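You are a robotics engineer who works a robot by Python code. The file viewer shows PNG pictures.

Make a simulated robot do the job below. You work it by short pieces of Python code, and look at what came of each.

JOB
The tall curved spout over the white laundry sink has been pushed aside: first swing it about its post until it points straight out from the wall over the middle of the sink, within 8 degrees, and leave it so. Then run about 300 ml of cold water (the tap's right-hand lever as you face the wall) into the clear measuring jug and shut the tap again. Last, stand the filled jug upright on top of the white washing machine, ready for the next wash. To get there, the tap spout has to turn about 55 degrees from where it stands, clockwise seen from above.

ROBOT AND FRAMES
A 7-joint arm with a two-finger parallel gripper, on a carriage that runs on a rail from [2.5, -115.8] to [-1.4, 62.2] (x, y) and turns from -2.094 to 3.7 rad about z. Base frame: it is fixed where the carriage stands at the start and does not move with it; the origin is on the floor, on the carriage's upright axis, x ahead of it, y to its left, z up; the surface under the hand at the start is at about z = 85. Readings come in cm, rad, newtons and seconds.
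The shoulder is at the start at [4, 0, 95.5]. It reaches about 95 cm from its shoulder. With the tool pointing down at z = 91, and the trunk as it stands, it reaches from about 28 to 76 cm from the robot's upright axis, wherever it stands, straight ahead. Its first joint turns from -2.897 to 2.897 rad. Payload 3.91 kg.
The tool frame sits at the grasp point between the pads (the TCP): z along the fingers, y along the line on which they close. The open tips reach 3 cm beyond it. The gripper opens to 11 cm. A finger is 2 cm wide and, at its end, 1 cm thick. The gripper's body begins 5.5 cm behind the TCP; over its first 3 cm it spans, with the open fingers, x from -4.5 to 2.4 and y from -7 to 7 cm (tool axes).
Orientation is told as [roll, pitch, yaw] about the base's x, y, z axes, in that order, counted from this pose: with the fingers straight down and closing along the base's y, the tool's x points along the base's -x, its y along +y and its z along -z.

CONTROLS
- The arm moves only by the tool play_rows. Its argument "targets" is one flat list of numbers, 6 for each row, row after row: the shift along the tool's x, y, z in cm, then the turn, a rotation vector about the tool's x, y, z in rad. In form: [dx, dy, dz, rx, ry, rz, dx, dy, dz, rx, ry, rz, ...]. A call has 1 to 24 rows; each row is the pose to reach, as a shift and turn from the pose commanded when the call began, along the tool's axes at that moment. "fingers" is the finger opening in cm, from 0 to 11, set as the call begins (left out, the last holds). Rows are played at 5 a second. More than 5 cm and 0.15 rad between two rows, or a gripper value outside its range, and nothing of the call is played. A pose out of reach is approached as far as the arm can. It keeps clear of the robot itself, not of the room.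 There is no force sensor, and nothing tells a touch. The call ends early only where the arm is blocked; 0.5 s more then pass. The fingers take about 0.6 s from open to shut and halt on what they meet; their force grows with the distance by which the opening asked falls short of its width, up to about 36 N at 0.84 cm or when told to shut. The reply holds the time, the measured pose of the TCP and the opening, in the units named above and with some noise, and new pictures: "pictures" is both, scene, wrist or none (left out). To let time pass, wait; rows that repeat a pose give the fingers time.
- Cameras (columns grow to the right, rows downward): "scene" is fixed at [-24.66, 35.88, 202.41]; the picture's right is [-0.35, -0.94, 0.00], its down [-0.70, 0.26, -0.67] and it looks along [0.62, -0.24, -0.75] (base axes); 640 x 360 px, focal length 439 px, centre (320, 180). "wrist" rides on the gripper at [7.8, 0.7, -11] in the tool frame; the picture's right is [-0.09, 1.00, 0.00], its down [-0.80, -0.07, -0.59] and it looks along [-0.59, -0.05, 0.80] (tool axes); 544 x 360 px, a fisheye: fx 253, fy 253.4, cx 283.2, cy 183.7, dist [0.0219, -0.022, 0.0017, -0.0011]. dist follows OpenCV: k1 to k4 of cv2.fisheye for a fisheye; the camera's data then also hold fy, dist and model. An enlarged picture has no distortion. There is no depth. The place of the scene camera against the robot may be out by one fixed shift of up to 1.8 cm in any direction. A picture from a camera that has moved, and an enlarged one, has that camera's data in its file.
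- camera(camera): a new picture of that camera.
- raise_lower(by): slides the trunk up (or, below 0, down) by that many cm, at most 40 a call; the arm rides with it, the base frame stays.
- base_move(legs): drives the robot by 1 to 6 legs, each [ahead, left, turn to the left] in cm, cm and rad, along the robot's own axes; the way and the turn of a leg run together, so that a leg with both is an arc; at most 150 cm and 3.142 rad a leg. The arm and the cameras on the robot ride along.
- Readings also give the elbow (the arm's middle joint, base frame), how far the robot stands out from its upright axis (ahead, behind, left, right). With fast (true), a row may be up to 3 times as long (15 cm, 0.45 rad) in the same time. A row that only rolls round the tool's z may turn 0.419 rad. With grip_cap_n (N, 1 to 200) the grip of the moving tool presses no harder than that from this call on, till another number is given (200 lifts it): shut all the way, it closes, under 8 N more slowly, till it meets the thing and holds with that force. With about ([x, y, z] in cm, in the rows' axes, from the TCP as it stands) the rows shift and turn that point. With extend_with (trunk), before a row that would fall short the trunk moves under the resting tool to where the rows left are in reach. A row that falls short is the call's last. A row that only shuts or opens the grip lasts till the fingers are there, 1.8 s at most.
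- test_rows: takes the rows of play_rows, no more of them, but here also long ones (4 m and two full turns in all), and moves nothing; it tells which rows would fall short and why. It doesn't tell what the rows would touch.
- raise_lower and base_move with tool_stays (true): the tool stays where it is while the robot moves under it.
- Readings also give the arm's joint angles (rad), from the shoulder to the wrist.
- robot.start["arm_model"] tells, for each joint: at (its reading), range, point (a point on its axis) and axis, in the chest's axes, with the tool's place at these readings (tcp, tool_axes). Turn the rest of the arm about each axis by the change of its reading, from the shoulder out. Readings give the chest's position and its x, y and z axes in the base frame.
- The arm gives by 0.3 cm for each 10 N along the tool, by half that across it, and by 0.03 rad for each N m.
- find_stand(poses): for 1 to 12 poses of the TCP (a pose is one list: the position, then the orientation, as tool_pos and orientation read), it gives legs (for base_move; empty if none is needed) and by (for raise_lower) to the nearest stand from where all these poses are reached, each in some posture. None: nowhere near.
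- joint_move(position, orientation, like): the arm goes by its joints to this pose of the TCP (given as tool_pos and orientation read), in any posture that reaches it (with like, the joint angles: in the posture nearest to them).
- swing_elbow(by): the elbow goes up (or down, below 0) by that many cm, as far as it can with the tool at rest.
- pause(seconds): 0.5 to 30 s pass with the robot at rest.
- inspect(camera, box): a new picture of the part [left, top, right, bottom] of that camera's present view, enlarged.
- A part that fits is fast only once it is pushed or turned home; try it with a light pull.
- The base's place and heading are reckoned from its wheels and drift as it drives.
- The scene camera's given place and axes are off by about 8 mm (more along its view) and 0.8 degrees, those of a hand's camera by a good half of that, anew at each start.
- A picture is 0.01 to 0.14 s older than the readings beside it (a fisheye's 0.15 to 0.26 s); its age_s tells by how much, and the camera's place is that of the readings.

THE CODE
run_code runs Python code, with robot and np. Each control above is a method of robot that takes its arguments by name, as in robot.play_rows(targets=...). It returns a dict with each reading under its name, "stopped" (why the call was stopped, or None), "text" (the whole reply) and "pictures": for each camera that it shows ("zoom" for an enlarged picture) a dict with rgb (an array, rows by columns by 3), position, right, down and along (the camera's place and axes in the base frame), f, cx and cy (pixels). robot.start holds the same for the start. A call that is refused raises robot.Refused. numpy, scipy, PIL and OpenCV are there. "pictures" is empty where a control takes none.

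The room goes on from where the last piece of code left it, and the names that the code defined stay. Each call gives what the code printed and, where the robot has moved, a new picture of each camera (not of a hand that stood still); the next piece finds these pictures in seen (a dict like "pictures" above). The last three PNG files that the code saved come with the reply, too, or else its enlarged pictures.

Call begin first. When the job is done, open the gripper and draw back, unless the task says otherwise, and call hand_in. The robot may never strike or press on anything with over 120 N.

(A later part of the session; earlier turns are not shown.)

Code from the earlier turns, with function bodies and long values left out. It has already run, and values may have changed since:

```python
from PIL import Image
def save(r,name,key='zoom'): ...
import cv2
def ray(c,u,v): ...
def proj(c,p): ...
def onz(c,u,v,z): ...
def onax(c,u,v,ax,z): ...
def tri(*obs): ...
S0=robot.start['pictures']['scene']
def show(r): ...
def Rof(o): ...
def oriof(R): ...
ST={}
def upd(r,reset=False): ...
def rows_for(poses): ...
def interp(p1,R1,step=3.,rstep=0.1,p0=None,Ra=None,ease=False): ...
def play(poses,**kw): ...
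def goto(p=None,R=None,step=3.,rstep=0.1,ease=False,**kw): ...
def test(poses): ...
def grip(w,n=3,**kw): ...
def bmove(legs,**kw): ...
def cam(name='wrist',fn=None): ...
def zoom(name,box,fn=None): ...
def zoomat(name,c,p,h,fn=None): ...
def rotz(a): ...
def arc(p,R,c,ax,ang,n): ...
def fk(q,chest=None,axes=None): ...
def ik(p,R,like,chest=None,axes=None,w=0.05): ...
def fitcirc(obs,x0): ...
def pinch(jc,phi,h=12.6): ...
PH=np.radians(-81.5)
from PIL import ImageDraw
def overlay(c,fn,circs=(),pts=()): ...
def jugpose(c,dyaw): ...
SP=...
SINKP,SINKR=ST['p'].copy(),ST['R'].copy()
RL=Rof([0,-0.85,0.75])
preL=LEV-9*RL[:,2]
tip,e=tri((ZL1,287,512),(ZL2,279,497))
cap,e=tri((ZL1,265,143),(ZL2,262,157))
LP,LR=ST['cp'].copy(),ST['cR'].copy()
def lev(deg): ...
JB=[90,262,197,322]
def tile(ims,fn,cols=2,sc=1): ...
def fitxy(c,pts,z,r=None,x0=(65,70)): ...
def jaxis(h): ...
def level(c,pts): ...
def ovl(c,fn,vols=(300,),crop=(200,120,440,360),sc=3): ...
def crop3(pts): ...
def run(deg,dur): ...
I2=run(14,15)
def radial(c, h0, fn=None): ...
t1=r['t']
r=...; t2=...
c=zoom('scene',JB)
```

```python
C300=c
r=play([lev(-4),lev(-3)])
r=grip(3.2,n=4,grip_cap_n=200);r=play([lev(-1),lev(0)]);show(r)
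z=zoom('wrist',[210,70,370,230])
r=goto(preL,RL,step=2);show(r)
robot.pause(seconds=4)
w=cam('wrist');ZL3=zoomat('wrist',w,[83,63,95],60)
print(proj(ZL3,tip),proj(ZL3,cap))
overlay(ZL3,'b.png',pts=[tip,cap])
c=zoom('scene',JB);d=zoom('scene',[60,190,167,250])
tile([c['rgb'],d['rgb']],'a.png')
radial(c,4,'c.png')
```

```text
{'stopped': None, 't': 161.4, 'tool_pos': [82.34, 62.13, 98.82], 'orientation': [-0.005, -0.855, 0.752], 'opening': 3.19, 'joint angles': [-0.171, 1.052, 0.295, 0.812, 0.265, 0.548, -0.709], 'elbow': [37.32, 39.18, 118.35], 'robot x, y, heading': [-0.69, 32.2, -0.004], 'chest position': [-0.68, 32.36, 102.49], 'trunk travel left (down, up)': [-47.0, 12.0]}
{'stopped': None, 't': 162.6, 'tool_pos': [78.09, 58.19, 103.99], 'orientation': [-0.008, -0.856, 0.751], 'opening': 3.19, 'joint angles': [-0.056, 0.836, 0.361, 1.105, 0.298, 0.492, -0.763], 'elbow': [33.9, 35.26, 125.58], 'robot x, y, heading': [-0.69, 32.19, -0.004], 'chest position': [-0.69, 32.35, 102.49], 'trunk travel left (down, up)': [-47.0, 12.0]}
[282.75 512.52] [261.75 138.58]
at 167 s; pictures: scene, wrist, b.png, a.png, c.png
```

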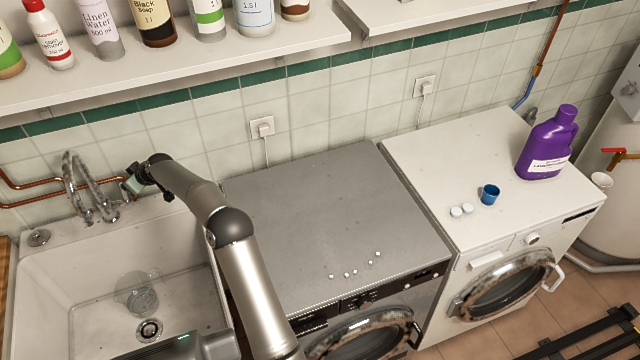

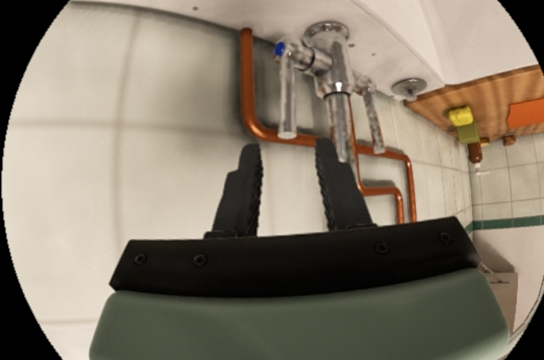

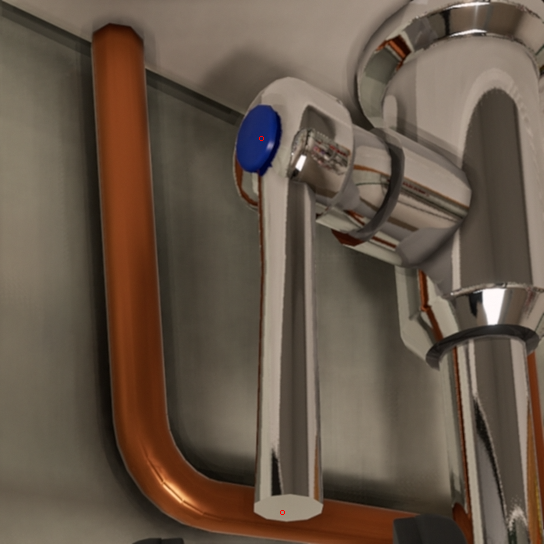

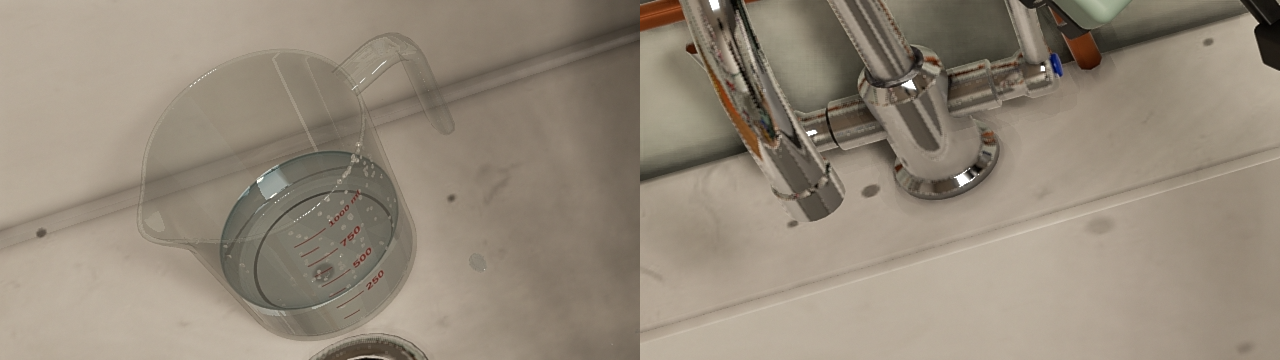

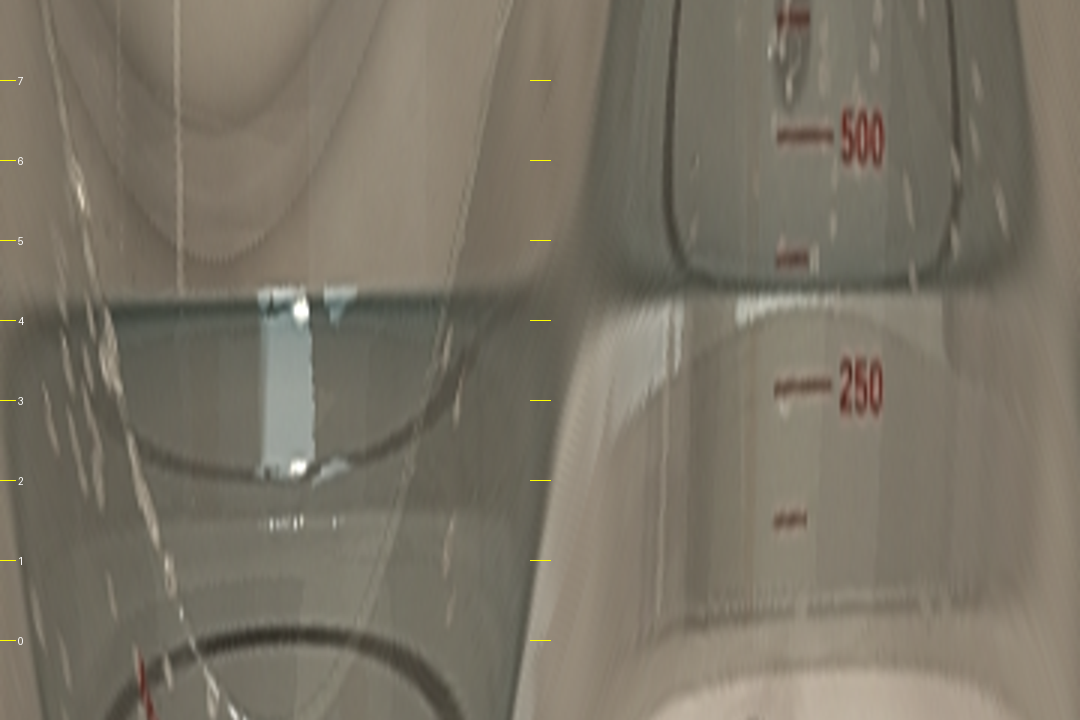

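```python
r=goto(LP,LR,step=1.5,fingers=3.2);show(r)
r=grip(2.1,n=3)
za=zoom('wrist',[210,30,390,210])
r=goto(LP+[1.1,0,0],LR,step=0.25);r=grip(2.1,n=2);show(r);print(ST['cp'])
zb=zoom('wrist',[210,30,390,210])
r=goto(LP+[0.2,0,0],LR,step=0.5,fingers=3.2)
r=goto(LP,LR,step=0.5)
r=goto(preL,RL,step=2);show(r)
robot.pause(seconds=0.5)
w=cam('wrist');ZL3=zoomat('wrist',w,[83,63,95],60)
print(proj(ZL3,tip),proj(ZL3,cap))
overlay(ZL3,'b.png',pts=[tip,cap]);tile([za['rgb'],zb['rgb']],'a.png')
```

```text
{'stopped': None, 't': 168.2, 'tool_pos': [82.38, 62.0, 98.88], 'orientation': [-0.006, -0.85, 0.752], 'opening': 3.19, 'joint angles': [-0.168, 1.058, 0.3, 0.803, 0.257, 0.555, -0.707], 'elbow': [37.2, 39.17, 118.17], 'robot x, y, heading': [-0.69, 32.19, -0.004], 'chest position': [-0.69, 32.35, 102.5], 'trunk travel left (down, up)': [-47.0, 12.0]}
{'stopped': None, 't': 170.9, 'tool_pos': [83.26, 62.54, 98.93], 'orientation': [0.004, -0.851, 0.75], 'opening': 2.2, 'joint angles': [-0.183, 1.108, 0.29, 0.7, 0.251, 0.609, -0.691], 'elbow': [38.02, 39.84, 116.32], 'robot x, y, heading': [-0.69, 32.2, -0.004], 'chest position': [-0.73, 32.39, 102.49], 'trunk travel left (down, up)': [-47.0, 12.0]}
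[83.4  62.13 98.66]
{'stopped': None, 't': 173.5, 'tool_pos': [78.33, 58.37, 104.01], 'orientation': [0.004, -0.851, 0.75], 'opening': 3.23, 'joint angles': [-0.058, 0.845, 0.365, 1.082, 0.29, 0.513, -0.754], 'elbow': [33.99, 35.27, 125.05], 'robot x, y, heading': [-0.69, 32.2, -0.004], 'chest position': [-0.66, 32.38, 102.49], 'trunk travel left (down, up)': [-47.0, 12.0]}
[284.63 514.97] [261.82 144.21]
at 174 s; pictures: scene, wrist, b.png, a.png
```

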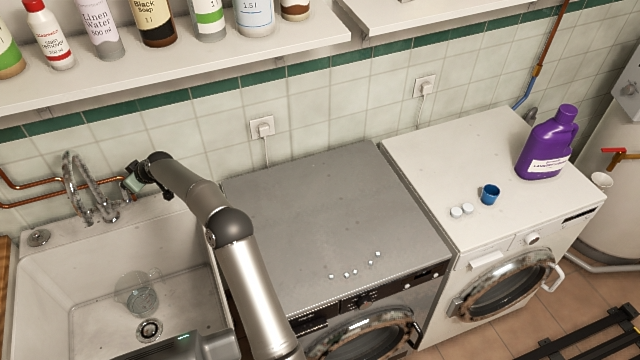

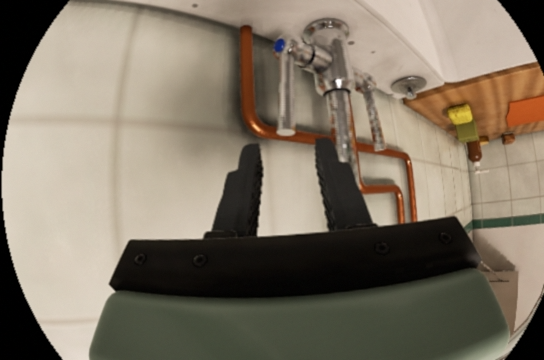

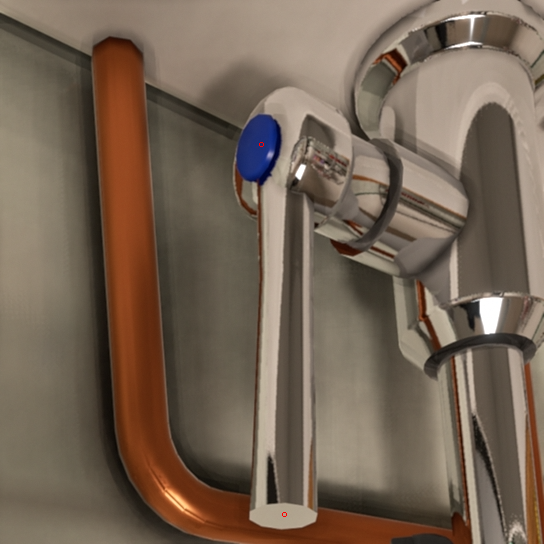

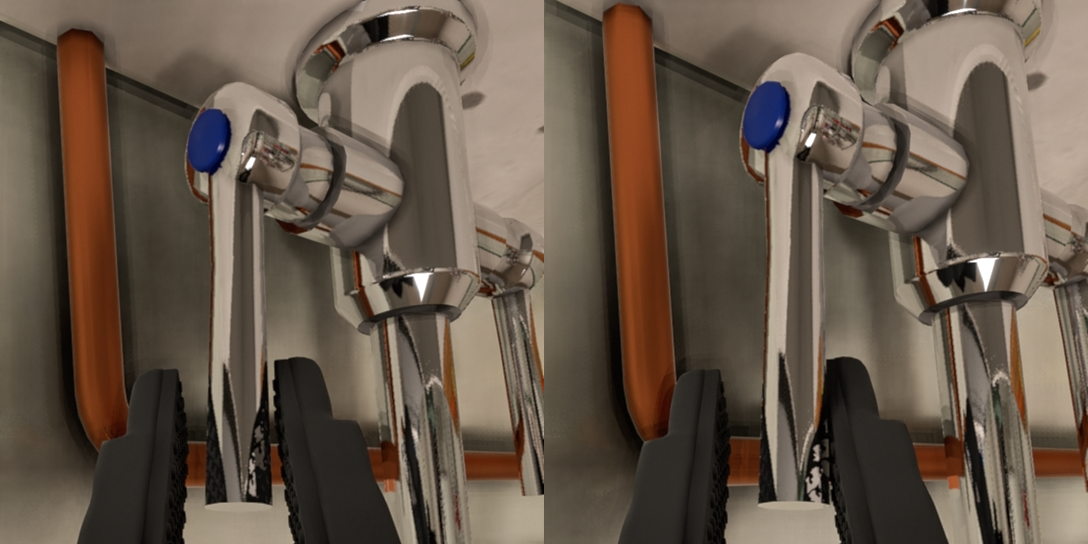

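```python
r=goto([62,45,112],Rof([0,-0.8,0.5]))
r=goto([47,38,112],Rof([0,-0.1,0]));
r=upd(robot.raise_lower(by=-7),True);show(r)
r=bmove([[0,22,0]]);show(r)
r=goto([48,64,100],Rof([0.066,0,-1.054]),fingers=3.5)
r=goto([52,64,82],Rof([0.066,0,-1.054]))
gp2,gR2=pinch([65.6,70.0,55.4],PH-1.2,h=12.4);print(gp2,oriof(gR2),SINKP,oriof(SINKR))
r=goto(gp2-8.5*gR2[:,2],gR2,step=2);show(r)
robot.pause(seconds=0.5)
w=cam('wrist');z=zoomat('wrist',w,[64,69,64],95)
overlay(z,'a.png',[(65.6,70,70,5.97,'red'),(65.6,70,55.4,4.94,'lime')],pts=SP)
```

```text
{'stopped': None, 't': 179.7, 'tool_pos': [47.01, 38.0, 105.3], 'orientation': [-0.004, -0.105, -0.001], 'opening': 3.23, 'joint angles': [-0.03, 0.073, 0.12, 1.812, -0.031, 1.154, 0.159], 'elbow': [9.82, 32.69, 133.37], 'robot x, y, heading': [-0.69, 32.2, -0.004], 'chest position': [-0.72, 32.26, 95.64], 'trunk travel left (down, up)': [-40.0, 19.0]}
{'stopped': None, 't': 181.4, 'tool_pos': [46.66, 59.34, 105.31], 'orientation': [-0.004, -0.105, -0.001], 'opening': 3.23, 'joint angles': [-0.03, 0.073, 0.12, 1.813, -0.031, 1.152, 0.159], 'elbow': [9.28, 54.55, 133.54], 'robot x, y, heading': [-0.97, 53.63, -0.004], 'chest position': [-1.1, 53.77, 95.75], 'trunk travel left (down, up)': [-40.2, 18.8]}
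[60.66 67.18 67.8 ] [ 0.07  0.   -1.05] [60.54 66.94 67.73] [ 0.07  0.   -1.06]
{'stopped': None, 't': 188.1, 'tool_pos': [60.01, 66.61, 76.5], 'orientation': [0.068, 0.004, -1.052], 'opening': 3.51, 'joint angles': [-0.188, 0.784, 0.042, 1.585, -0.009, 0.71, 1.274], 'elbow': [31.65, 59.13, 119.68], 'robot x, y, heading': [-1.26, 54.15, -0.004], 'chest position': [-1.17, 53.74, 95.61], 'trunk travel left (down, up)': [-40.2, 18.8]}
at 189 s; pictures: scene, wrist, a.png
```

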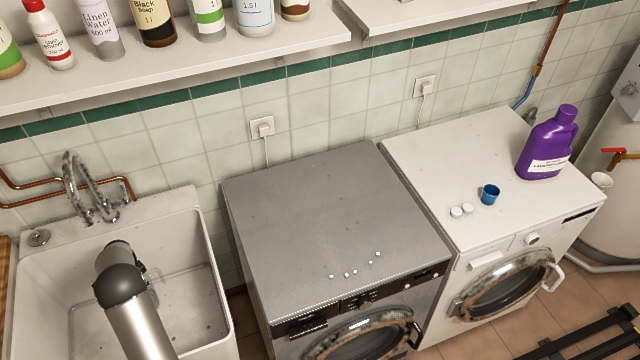

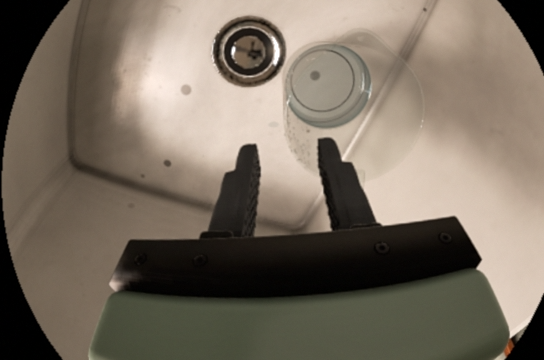

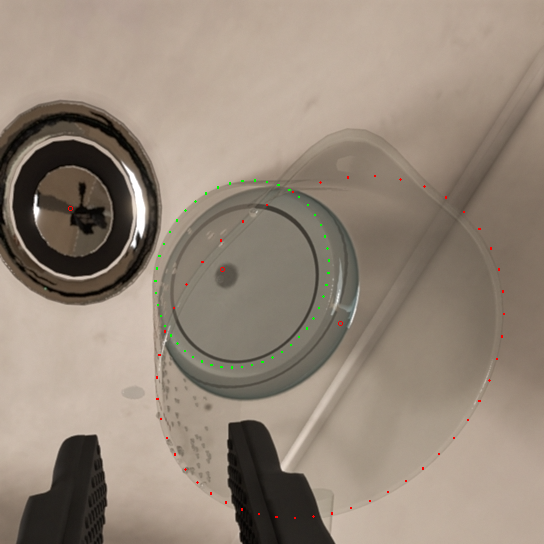

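```python
r=goto(gp2+[0,0,-0.25],gR2,step=1.5);robot.pause(seconds=0.5);show(r)
z=zoom('wrist',[200,60,380,240],'a.png')
```

```text
{'stopped': None, 't': 190.2, 'tool_pos': [60.41, 66.92, 67.66], 'orientation': [0.069, 0.0, -1.051], 'opening': 3.51, 'joint angles': [-0.19, 0.948, 0.045, 1.548, -0.024, 0.579, 1.285], 'elbow': [35.56, 60.01, 114.71], 'robot x, y, heading': [-1.26, 54.15, -0.004], 'chest position': [-1.19, 53.68, 95.55], 'trunk travel left (down, up)': [-40.2, 18.8]}
at 191 s; pictures: scene, wrist, a.png
```

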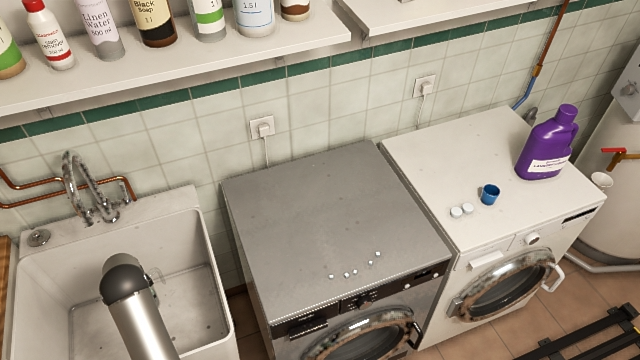

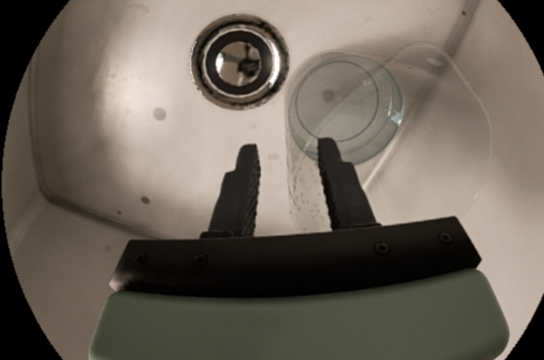

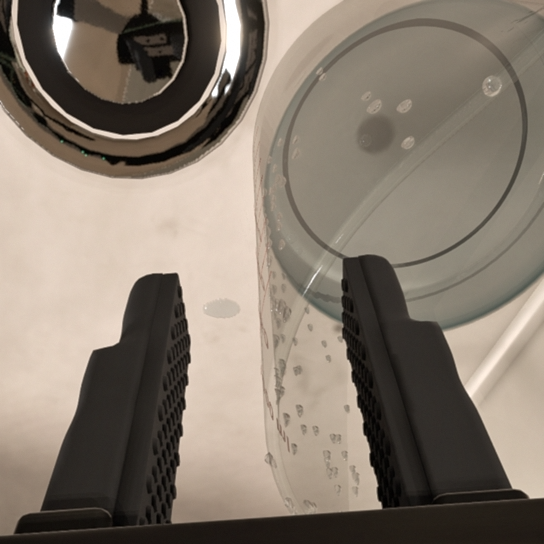

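```python
r=grip(1.0,n=3);r=grip(0,n=5);show(r)
upd(r,True);GP2,GR2=ST['p'].copy(),ST['R'].copy()
za=zoom('wrist',[250,20,500,270])
r=goto(ST['cp']+[0,0,3],step=0.8,ease=True);robot.pause(seconds=1.5);show(r)
zb=zoom('wrist',[250,20,500,270]);tile([za['rgb'],zb['rgb']],'a.png')
```

```text
{'stopped': None, 't': 193.0, 'tool_pos': [60.42, 66.93, 67.68], 'orientation': [0.067, 0.004, -1.053], 'opening': 0.46, 'joint angles': [-0.19, 0.948, 0.045, 1.548, -0.024, 0.583, 1.285], 'elbow': [35.01, 59.99, 114.62], 'robot x, y, heading': [-1.26, 54.15, -0.004], 'chest position': [-1.18, 53.68, 95.55], 'trunk travel left (down, up)': [-40.2, 18.8]}
{'stopped': None, 't': 194.8, 'tool_pos': [60.52, 67.07, 70.66], 'orientation': [0.07, 0.001, -1.052], 'opening': 0.46, 'joint angles': [-0.194, 0.892, 0.042, 1.559, -0.019, 0.623, 1.283], 'elbow': [34.23, 60.02, 116.38], 'robot x, y, heading': [-1.26, 54.15, -0.004], 'chest position': [-1.17, 53.68, 95.55], 'trunk travel left (down, up)': [-40.2, 18.8]}
at 196 s; pictures: scene, wrist, a.png
```

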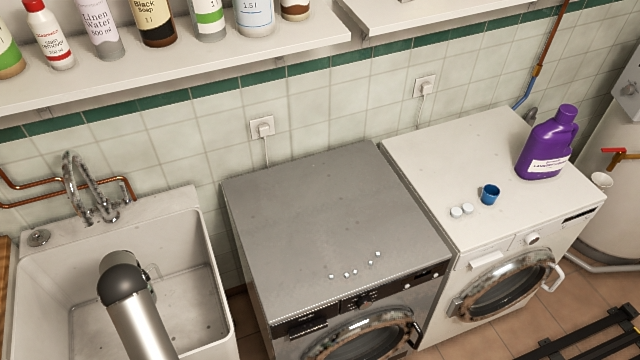

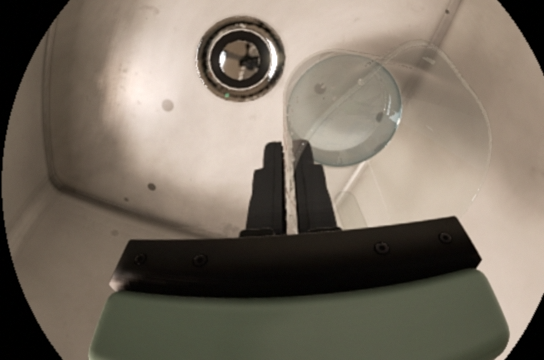

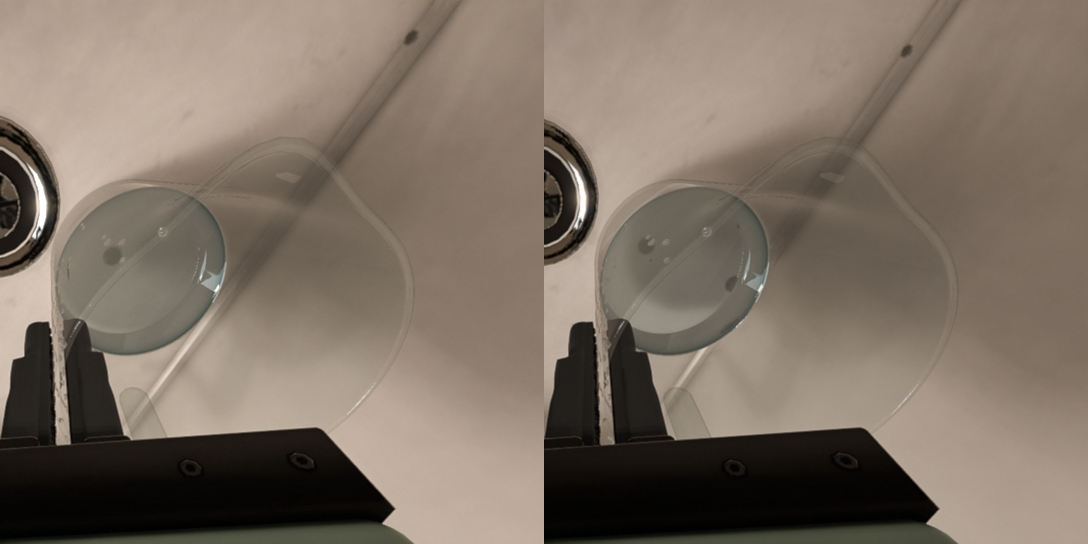

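```python
r=goto(ST['cp']+[-15,-4,3],step=2.0,ease=True)
r=goto(np.array([45.5,60,110.5]),step=3.0,ease=True);show(r)
zb=zoom('wrist',[250,20,500,270]);tile([za['rgb'],zb['rgb']],'a.png')
```

```text
{'stopped': None, 't': 203.3, 'tool_pos': [45.41, 60.34, 110.43], 'orientation': [0.07, 0.001, -1.052], 'opening': 0.46, 'joint angles': [-0.098, 0.051, 0.047, 1.702, 0.026, 1.326, 1.189], 'elbow': [8.46, 54.55, 133.52], 'robot x, y, heading': [-1.26, 54.15, -0.004], 'chest position': [-1.16, 53.92, 95.82], 'trunk travel left (down, up)': [-40.2, 18.8]}
at 203 s; pictures: scene, wrist, a.png
```

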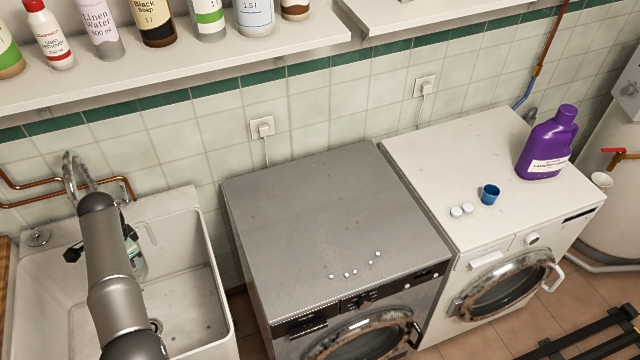

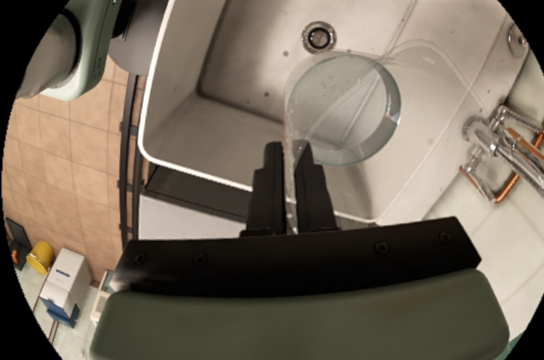

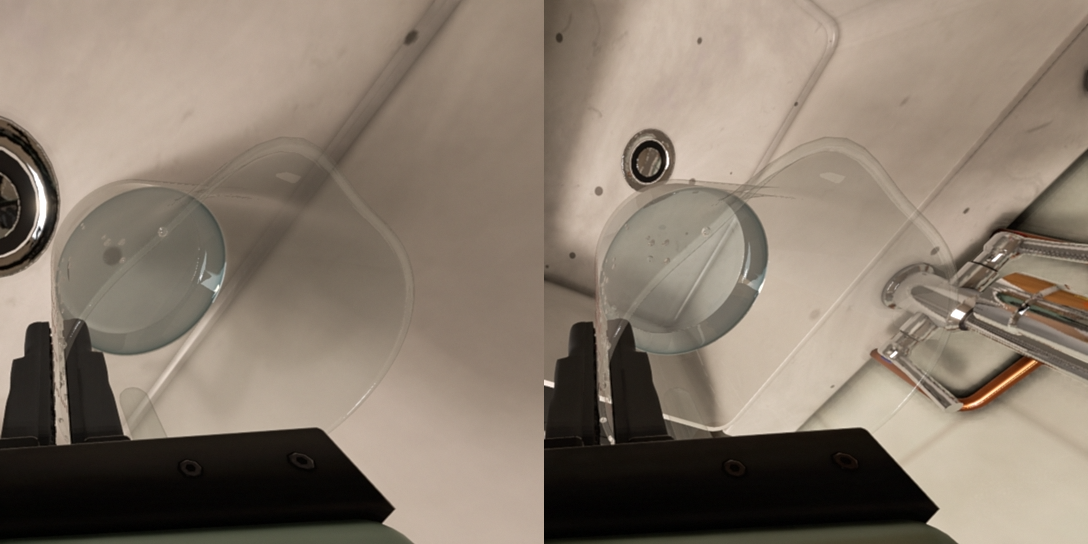

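```python
r=bmove([[0,-45,0]]);show(r)
r=bmove([[0,-52,0]]);show(r)
robot.pause(seconds=1)
WA=cam('wrist','a.png')
```

```text
{'stopped': None, 't': 205.9, 'tool_pos': [46.27, 16.05, 110.31], 'orientation': [0.071, 0.001, -1.035], 'opening': 0.46, 'joint angles': [-0.098, 0.049, 0.047, 1.702, 0.026, 1.325, 1.187], 'elbow': [9.41, 9.59, 133.58], 'robot x, y, heading': [-0.16, 8.49, 0.014], 'chest position': [-0.23, 8.68, 95.74], 'trunk travel left (down, up)': [-40.3, 18.7]}
{'stopped': None, 't': 209.1, 'tool_pos': [47.37, -36.02, 110.42], 'orientation': [0.07, 0.002, -1.039], 'opening': 0.46, 'joint angles': [-0.098, 0.049, 0.047, 1.703, 0.026, 1.325, 1.187], 'elbow': [10.5, -42.12, 133.72], 'robot x, y, heading': [0.68, -43.25, 0.006], 'chest position': [0.99, -43.1, 95.96], 'trunk travel left (down, up)': [-40.3, 18.7]}
at 210 s; pictures: scene, wrist, a.png
```

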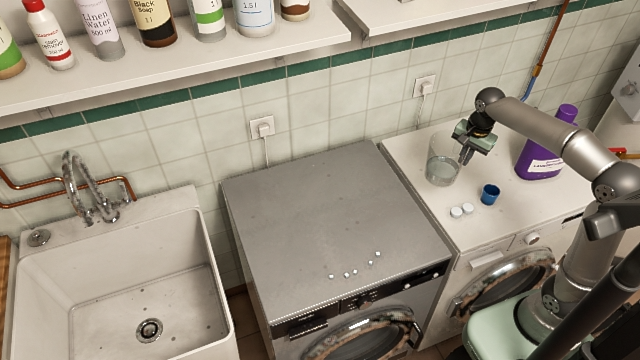

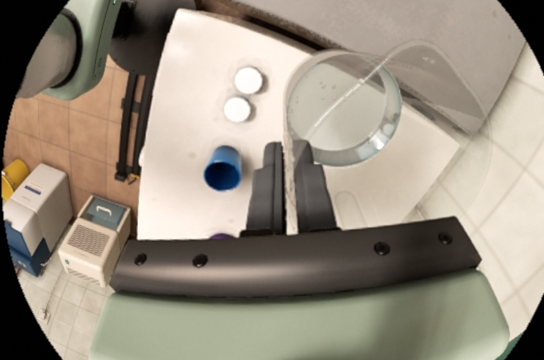

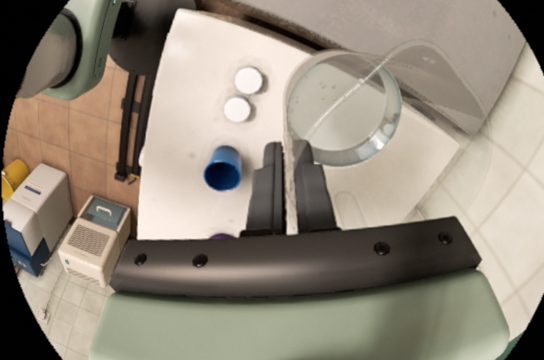

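```python
r=goto([60,-38,108],GR2,step=2.5,ease=True);robot.pause(seconds=0.5)
WB=cam('wrist');ZB=zoom('wrist',[110,0,370,240],'a.png')
r=goto([60,-53,105],GR2,step=2.5,ease=True);robot.pause(seconds=0.5);show(r)
WC=cam('wrist');ZC=zoom('wrist',[110,0,370,240],'b.png')
```

```text
{'stopped': None, 't': 215.8, 'tool_pos': [60.05, -52.9, 104.95], 'orientation': [0.07, 0.003, -1.055], 'opening': 0.46, 'joint angles': [0.168, 0.421, -0.052, 1.356, 0.073, 1.318, 0.834], 'elbow': [23.53, -46.39, 128.92], 'robot x, y, heading': [0.68, -43.29, 0.006], 'chest position': [1.0, -43.15, 95.96], 'trunk travel left (down, up)': [-40.3, 18.7]}
at 216 s; pictures: scene, wrist, a.png, b.png
```

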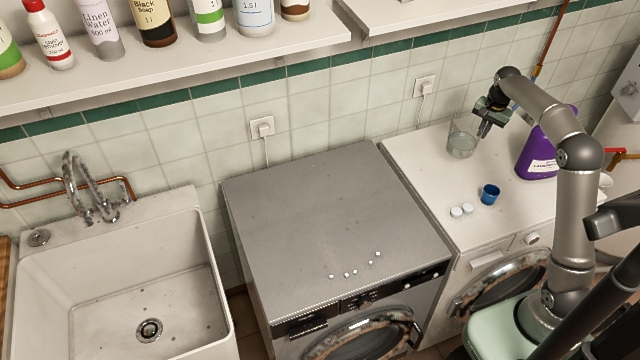

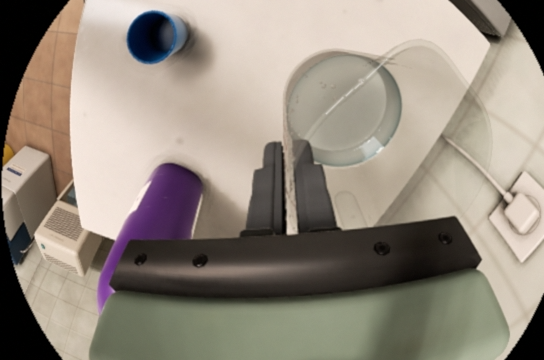

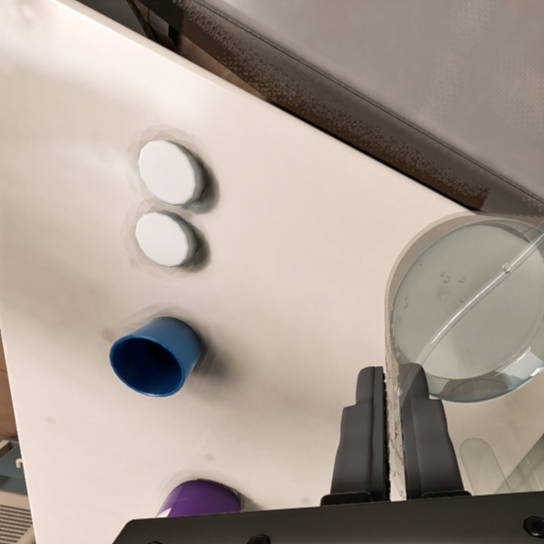

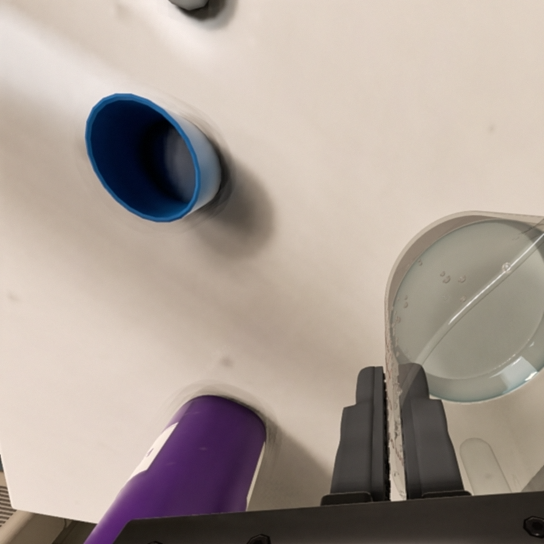

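```python
print('spot',tri((ZB,208,447),(ZC,226,362)))
print('spot2',tri((ZB,83,416),(ZC,13,297)))
print('tab top',tri((ZB,166,173),(WA,248,80)),tri((ZB,161,238),(WA,237,109)))
print('corner',tri((WA,461,147),(WC,491,43)))
p=tri((ZB,208,447),(ZC,226,362))[0]
print('jug centre now',ST['p']+ST['R']@(GR2.T@(np.array([65.5,69.9,55.35])-GP2)))
for uv in [(75,225),(491,43),(440,135),(72,100)]: print(onz(WC,*uv,p[2]))
```

```text
spot (array([ 50.21, -66.8 ,  81.2 ]), array([0.21, 0.21]))
spot2 (array([ 37.6 , -63.29,  86.68]), array([1.23, 1.23]))
tab top (array([ 44.39, -37.28,  87.27]), array([0.11, 0.11])) (array([ 44.54, -41.66,  87.43]), array([0.08, 0.08]))
corner (array([ 85.49, -29.99,  85.86]), array([0.11, 0.11]))
jug centre now [ 65.17 -49.93  92.64]
[ 27.51 -97.76  81.2 ]
[ 89.86 -27.55  81.2 ]
[ 90.54 -47.96  81.2 ]
[ 29.28 -65.67  81.2 ]
at 216 s; pictures: none, as the robot has not moved
```

```python
r=goto([60,-53,100.7],GR2,step=1.2,ease=True);robot.pause(seconds=0.5);show(r)
ZD=zoom('wrist',[130,0,370,240],'a.png')
r=goto([60,-48,100.7],GR2,step=1.2,ease=True);robot.pause(seconds=0.5);show(r)
ZE=zoom('wrist',[130,0,370,240],'b.png')
def enh(c):
    g=c['rgb'].astype(float).mean(2);b=cv2.GaussianBlur(g,(0,0),15);return np.repeat(np.clip(128+12*(cv2.GaussianBlur(g,(0,0),1.2)-b),0,255).astype(np.uint8)[...,None],3,2)
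tile([enh(ZB),enh(ZC),enh(ZD),enh(ZE)],'c.png')
```

```text
{'stopped': None, 't': 218.0, 'tool_pos': [60.03, -53.04, 100.66], 'orientation': [0.068, 0.003, -1.053], 'opening': 0.46, 'joint angles': [0.168, 0.438, -0.054, 1.447, 0.077, 1.21, 0.824], 'elbow': [24.22, -46.41, 128.86], 'robot x, y, heading': [0.68, -43.29, 0.006], 'chest position': [1.0, -43.15, 95.96], 'trunk travel left (down, up)': [-40.3, 18.7]}
{'stopped': None, 't': 220.1, 'tool_pos': [60.02, -47.81, 100.53], 'orientation': [0.07, 0.004, -1.057], 'opening': 0.46, 'joint angles': [0.084, 0.419, -0.038, 1.478, 0.063, 1.19, 0.923], 'elbow': [24.17, -44.85, 128.82], 'robot x, y, heading': [0.68, -43.29, 0.006], 'chest position': [1.0, -43.14, 95.96], 'trunk travel left (down, up)': [-40.3, 18.7]}
at 221 s; pictures: scene, wrist, a.png, b.png, c.png
```

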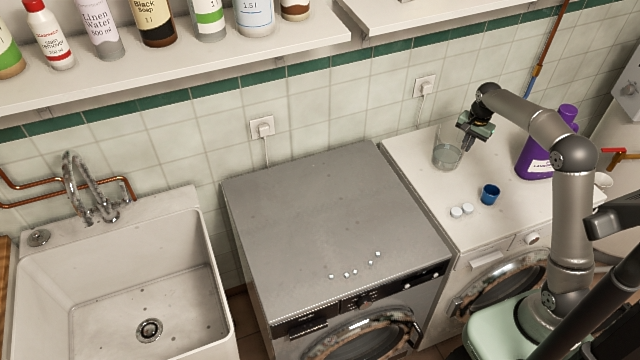

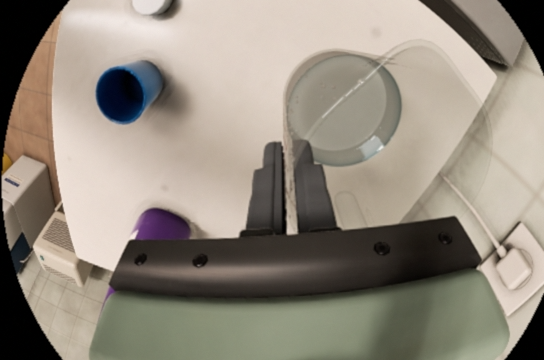

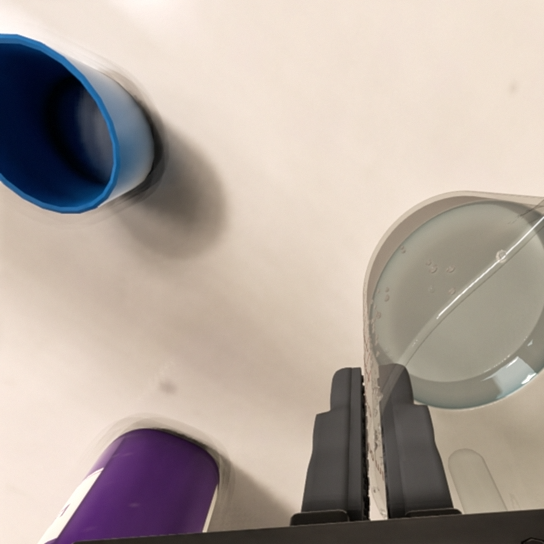

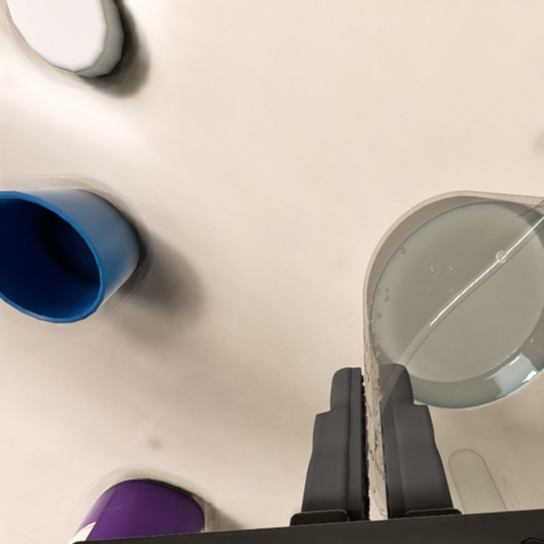

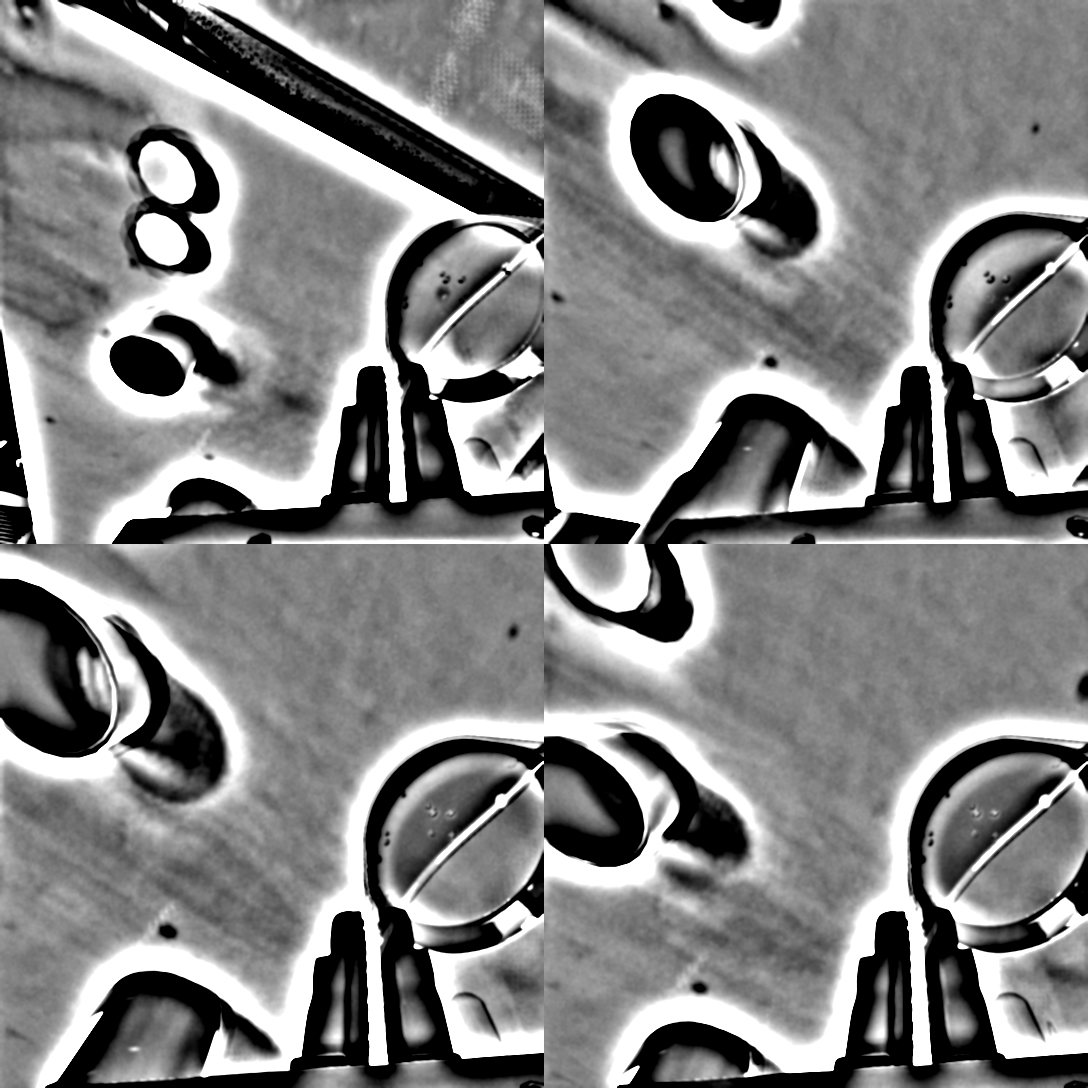

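```python
p1,e1=tri((ZB,209,457),(ZC,226,361),(ZD,168,387),(ZE,155,444));print(p1,e1)
p2,e2=tri((ZB,51,420),(ZC,13,297));print(p2,e2)
print(tri((ZC,492,129),(ZD,513,88)))
```

```text
[ 51.2  -63.92  85.86] [0.1  0.02 0.09 0.05]
[ 35.5  -64.75  85.74] [0.04 0.04]
(array([ 63.55, -40.85,  86.36]), array([0.01, 0.01]))
at 221 s; pictures: none, as the robot has not moved
```

```python
r=goto([60,-52,99.0],GR2,step=1.0,ease=True);robot.pause(seconds=0.5)
ims=[]
for zz in (98.6,98.3,98.1,97.9):
    r=goto([60,-52,zz],GR2,step=0.2);r=upd(robot.pause(seconds=0.5));print(zz,r['tool_pos'],r['orientation'])
    ims.append(zoom('wrist',[250,20,420,190])['rgb'])
tile(ims,'a.png')
```

```text
98.6 [59.97, -51.99, 98.57] [0.067, 0.004, -1.054]
98.3 [60.18, -51.97, 98.16] [0.067, 0.004, -1.054]
98.1 [59.97, -51.87, 98.05] [0.067, 0.004, -1.054]
97.9 [59.89, -51.9, 97.67] [0.068, 0.003, -1.055]
at 227 s; pictures: scene, wrist, a.png
```

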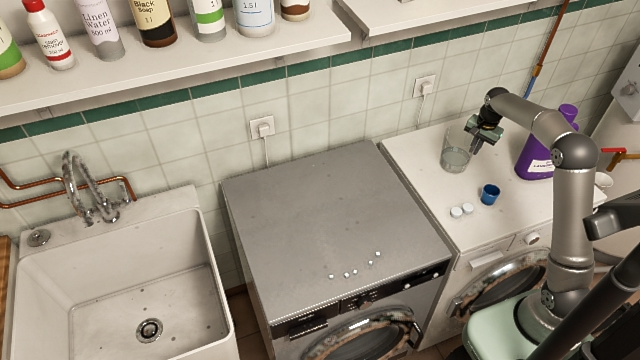

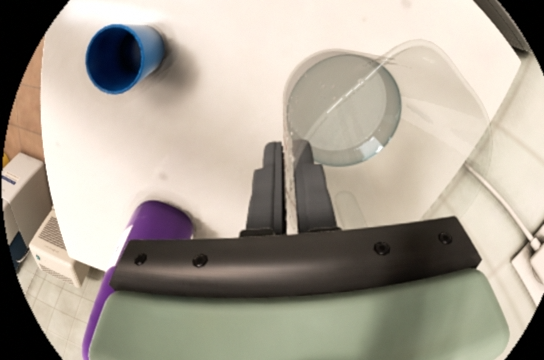

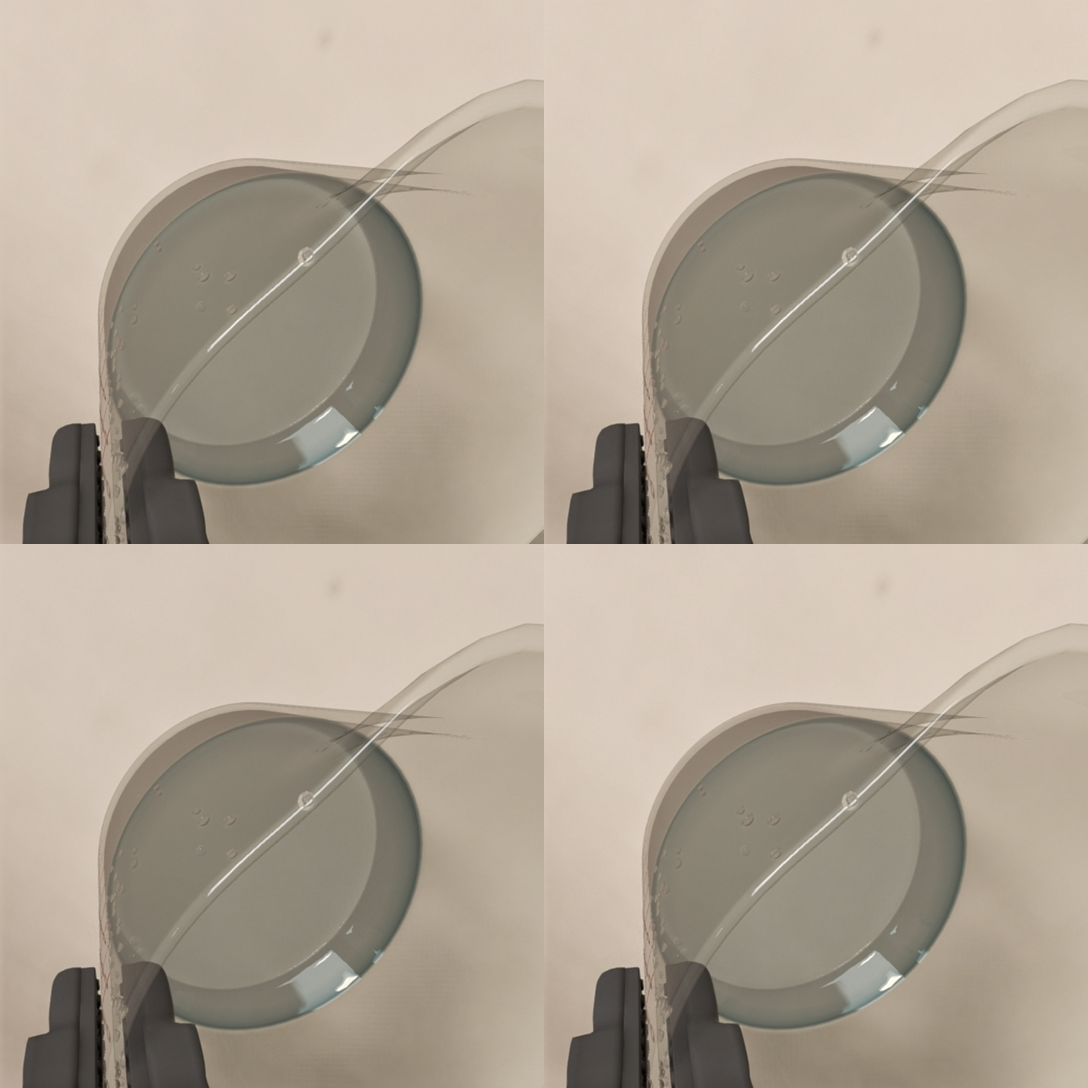

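```python
ims=[]
def spot(c,u,v):
    g=cv2.GaussianBlur(c.astype(float).mean(2),(0,0),3)[v-25:v+25,u-25:u+25];w=np.clip(np.median(g)-g-3,0,None);yy,xx=np.mgrid[v-25:v+25,u-25:u+25];return np.array([(w*xx).sum(),(w*yy).sum()])/w.sum()
for zz in (97.7,97.5,97.3):
    r=goto([60,-52,zz],GR2,step=0.2);r=upd(robot.pause(seconds=0.5))
    ims.append(zoom('wrist',[250,20,420,190])['rgb']);print(zz,r['tool_pos'],r['orientation'],r['joint angles'],spot(ims[-1],342,42))
tile(ims,'a.png')
```

```text
97.7 [59.99, -52.04, 97.87] [0.069, 0.004, -1.055] [0.147, 0.454, -0.054, 1.504, 0.079, 1.134, 0.838] [335.34  37.63]
97.5 [60.02, -51.86, 97.86] [0.075, 0.003, -1.056] [0.148, 0.449, -0.052, 1.513, 0.08, 1.124, 0.836] [335.09  37.51]
97.3 [60.06, -51.84, 97.87] [0.073, 0.003, -1.056] [0.147, 0.45, -0.054, 1.51, 0.079, 1.129, 0.84] [335.16  37.65]
at 231 s; pictures: scene, wrist, a.png
```

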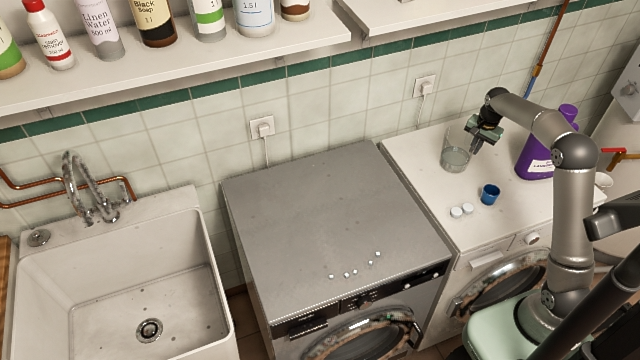

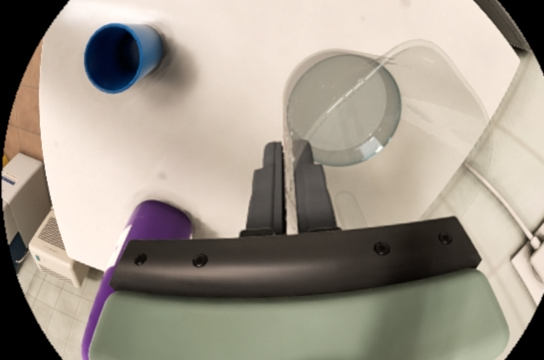

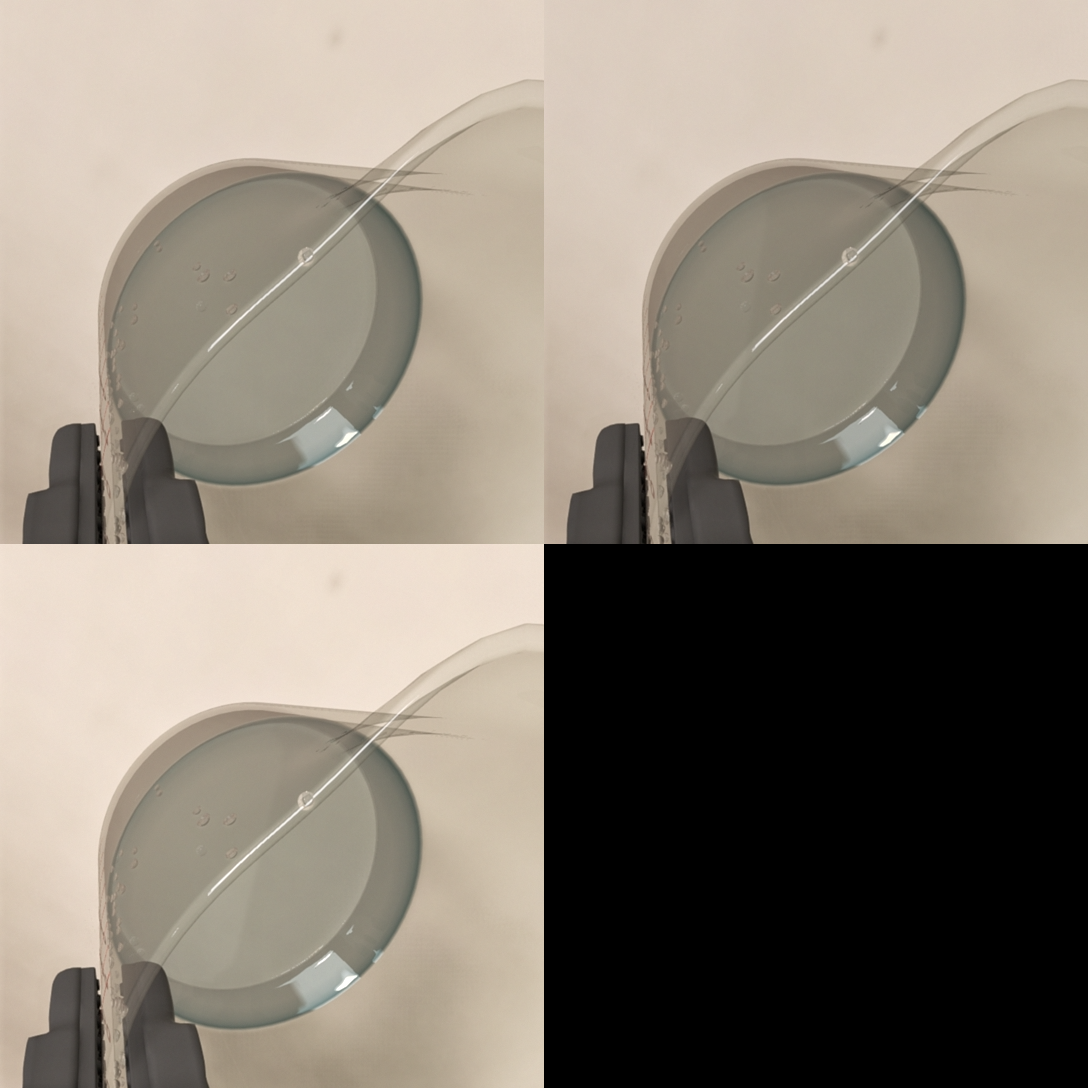

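```python
r=goto([60,-52,97.75],GR2,step=0.3)
r=grip(1.2,n=3);r=grip(3.5,n=3);show(r)
za=zoom('wrist',[250,20,500,270])
r=goto(ST['cp']-10*ST['cR'][:,2],step=1.5)
r=goto([46,-44,117],Rof([0,-0.1,0]),step=2.5,fingers=11);show(r)
robot.pause(seconds=1)
w=cam('wrist');zf=zoomat('wrist',w,[65,-49,92],60,'a.png')
s=cam('scene');JW=zoomat('scene',s,[64,-50,92],32,'b.png')
```

```text
{'stopped': None, 't': 233.0, 'tool_pos': [60.13, -52.02, 97.71], 'orientation': [0.069, 0.002, -1.053], 'opening': 3.47, 'joint angles': [0.148, 0.457, -0.054, 1.503, 0.08, 1.134, 0.838], 'elbow': [24.96, -46.05, 128.02], 'robot x, y, heading': [0.68, -43.29, 0.006], 'chest position': [0.98, -43.14, 95.96], 'trunk travel left (down, up)': [-40.3, 18.7]}
{'stopped': None, 't': 237.5, 'tool_pos': [46.13, -43.73, 116.82], 'orientation': [0.0, -0.101, 0.002], 'opening': 10.99, 'joint angles': [0.108, -0.016, 0.08, 1.597, 0.003, 1.459, -0.021], 'elbow': [8.29, -42.93, 134.05], 'robot x, y, heading': [0.68, -43.29, 0.006], 'chest position': [0.99, -43.14, 95.96], 'trunk travel left (down, up)': [-40.3, 18.7]}
at 238 s; pictures: scene, wrist, a.png, b.png
```

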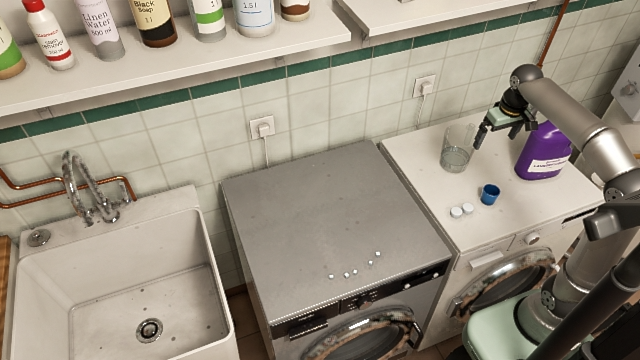

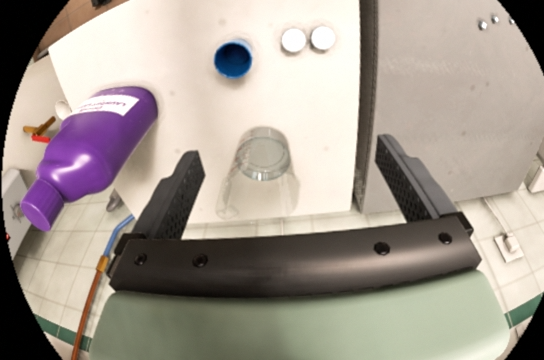

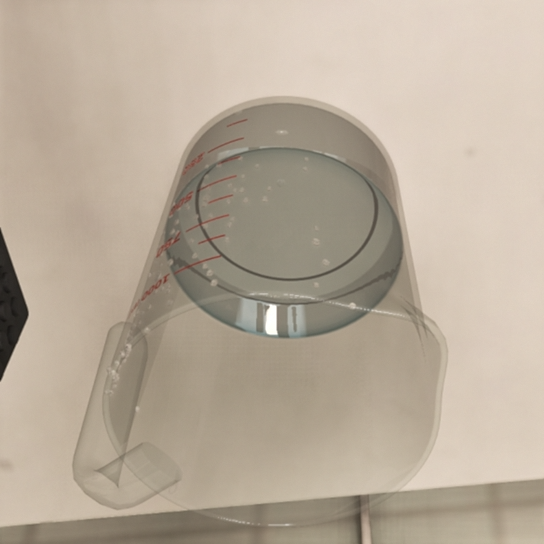

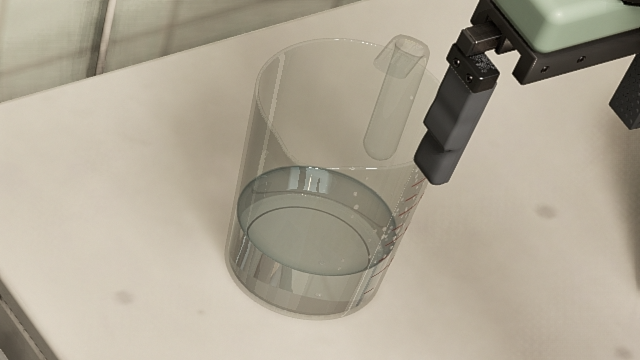

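```python
r=goto([40,-44,122],Rof([0,0,0]));robot.pause(seconds=2)
s=cam('scene');t=zoom('scene',[0,140,213,340],'a.png');d=zoom('scene',[50,140,190,240],'b.png')
print('nozzle predicted in scene',proj(d,np.array([63.75,70.18,106.44])+[-1.3,-0.9,0]))
tile([S0['rgb'],s['rgb']],'c.png')
```

```text
nozzle predicted in scene [207.84 303.84]
at 241 s; pictures: scene, wrist, a.png, b.png, c.png
```

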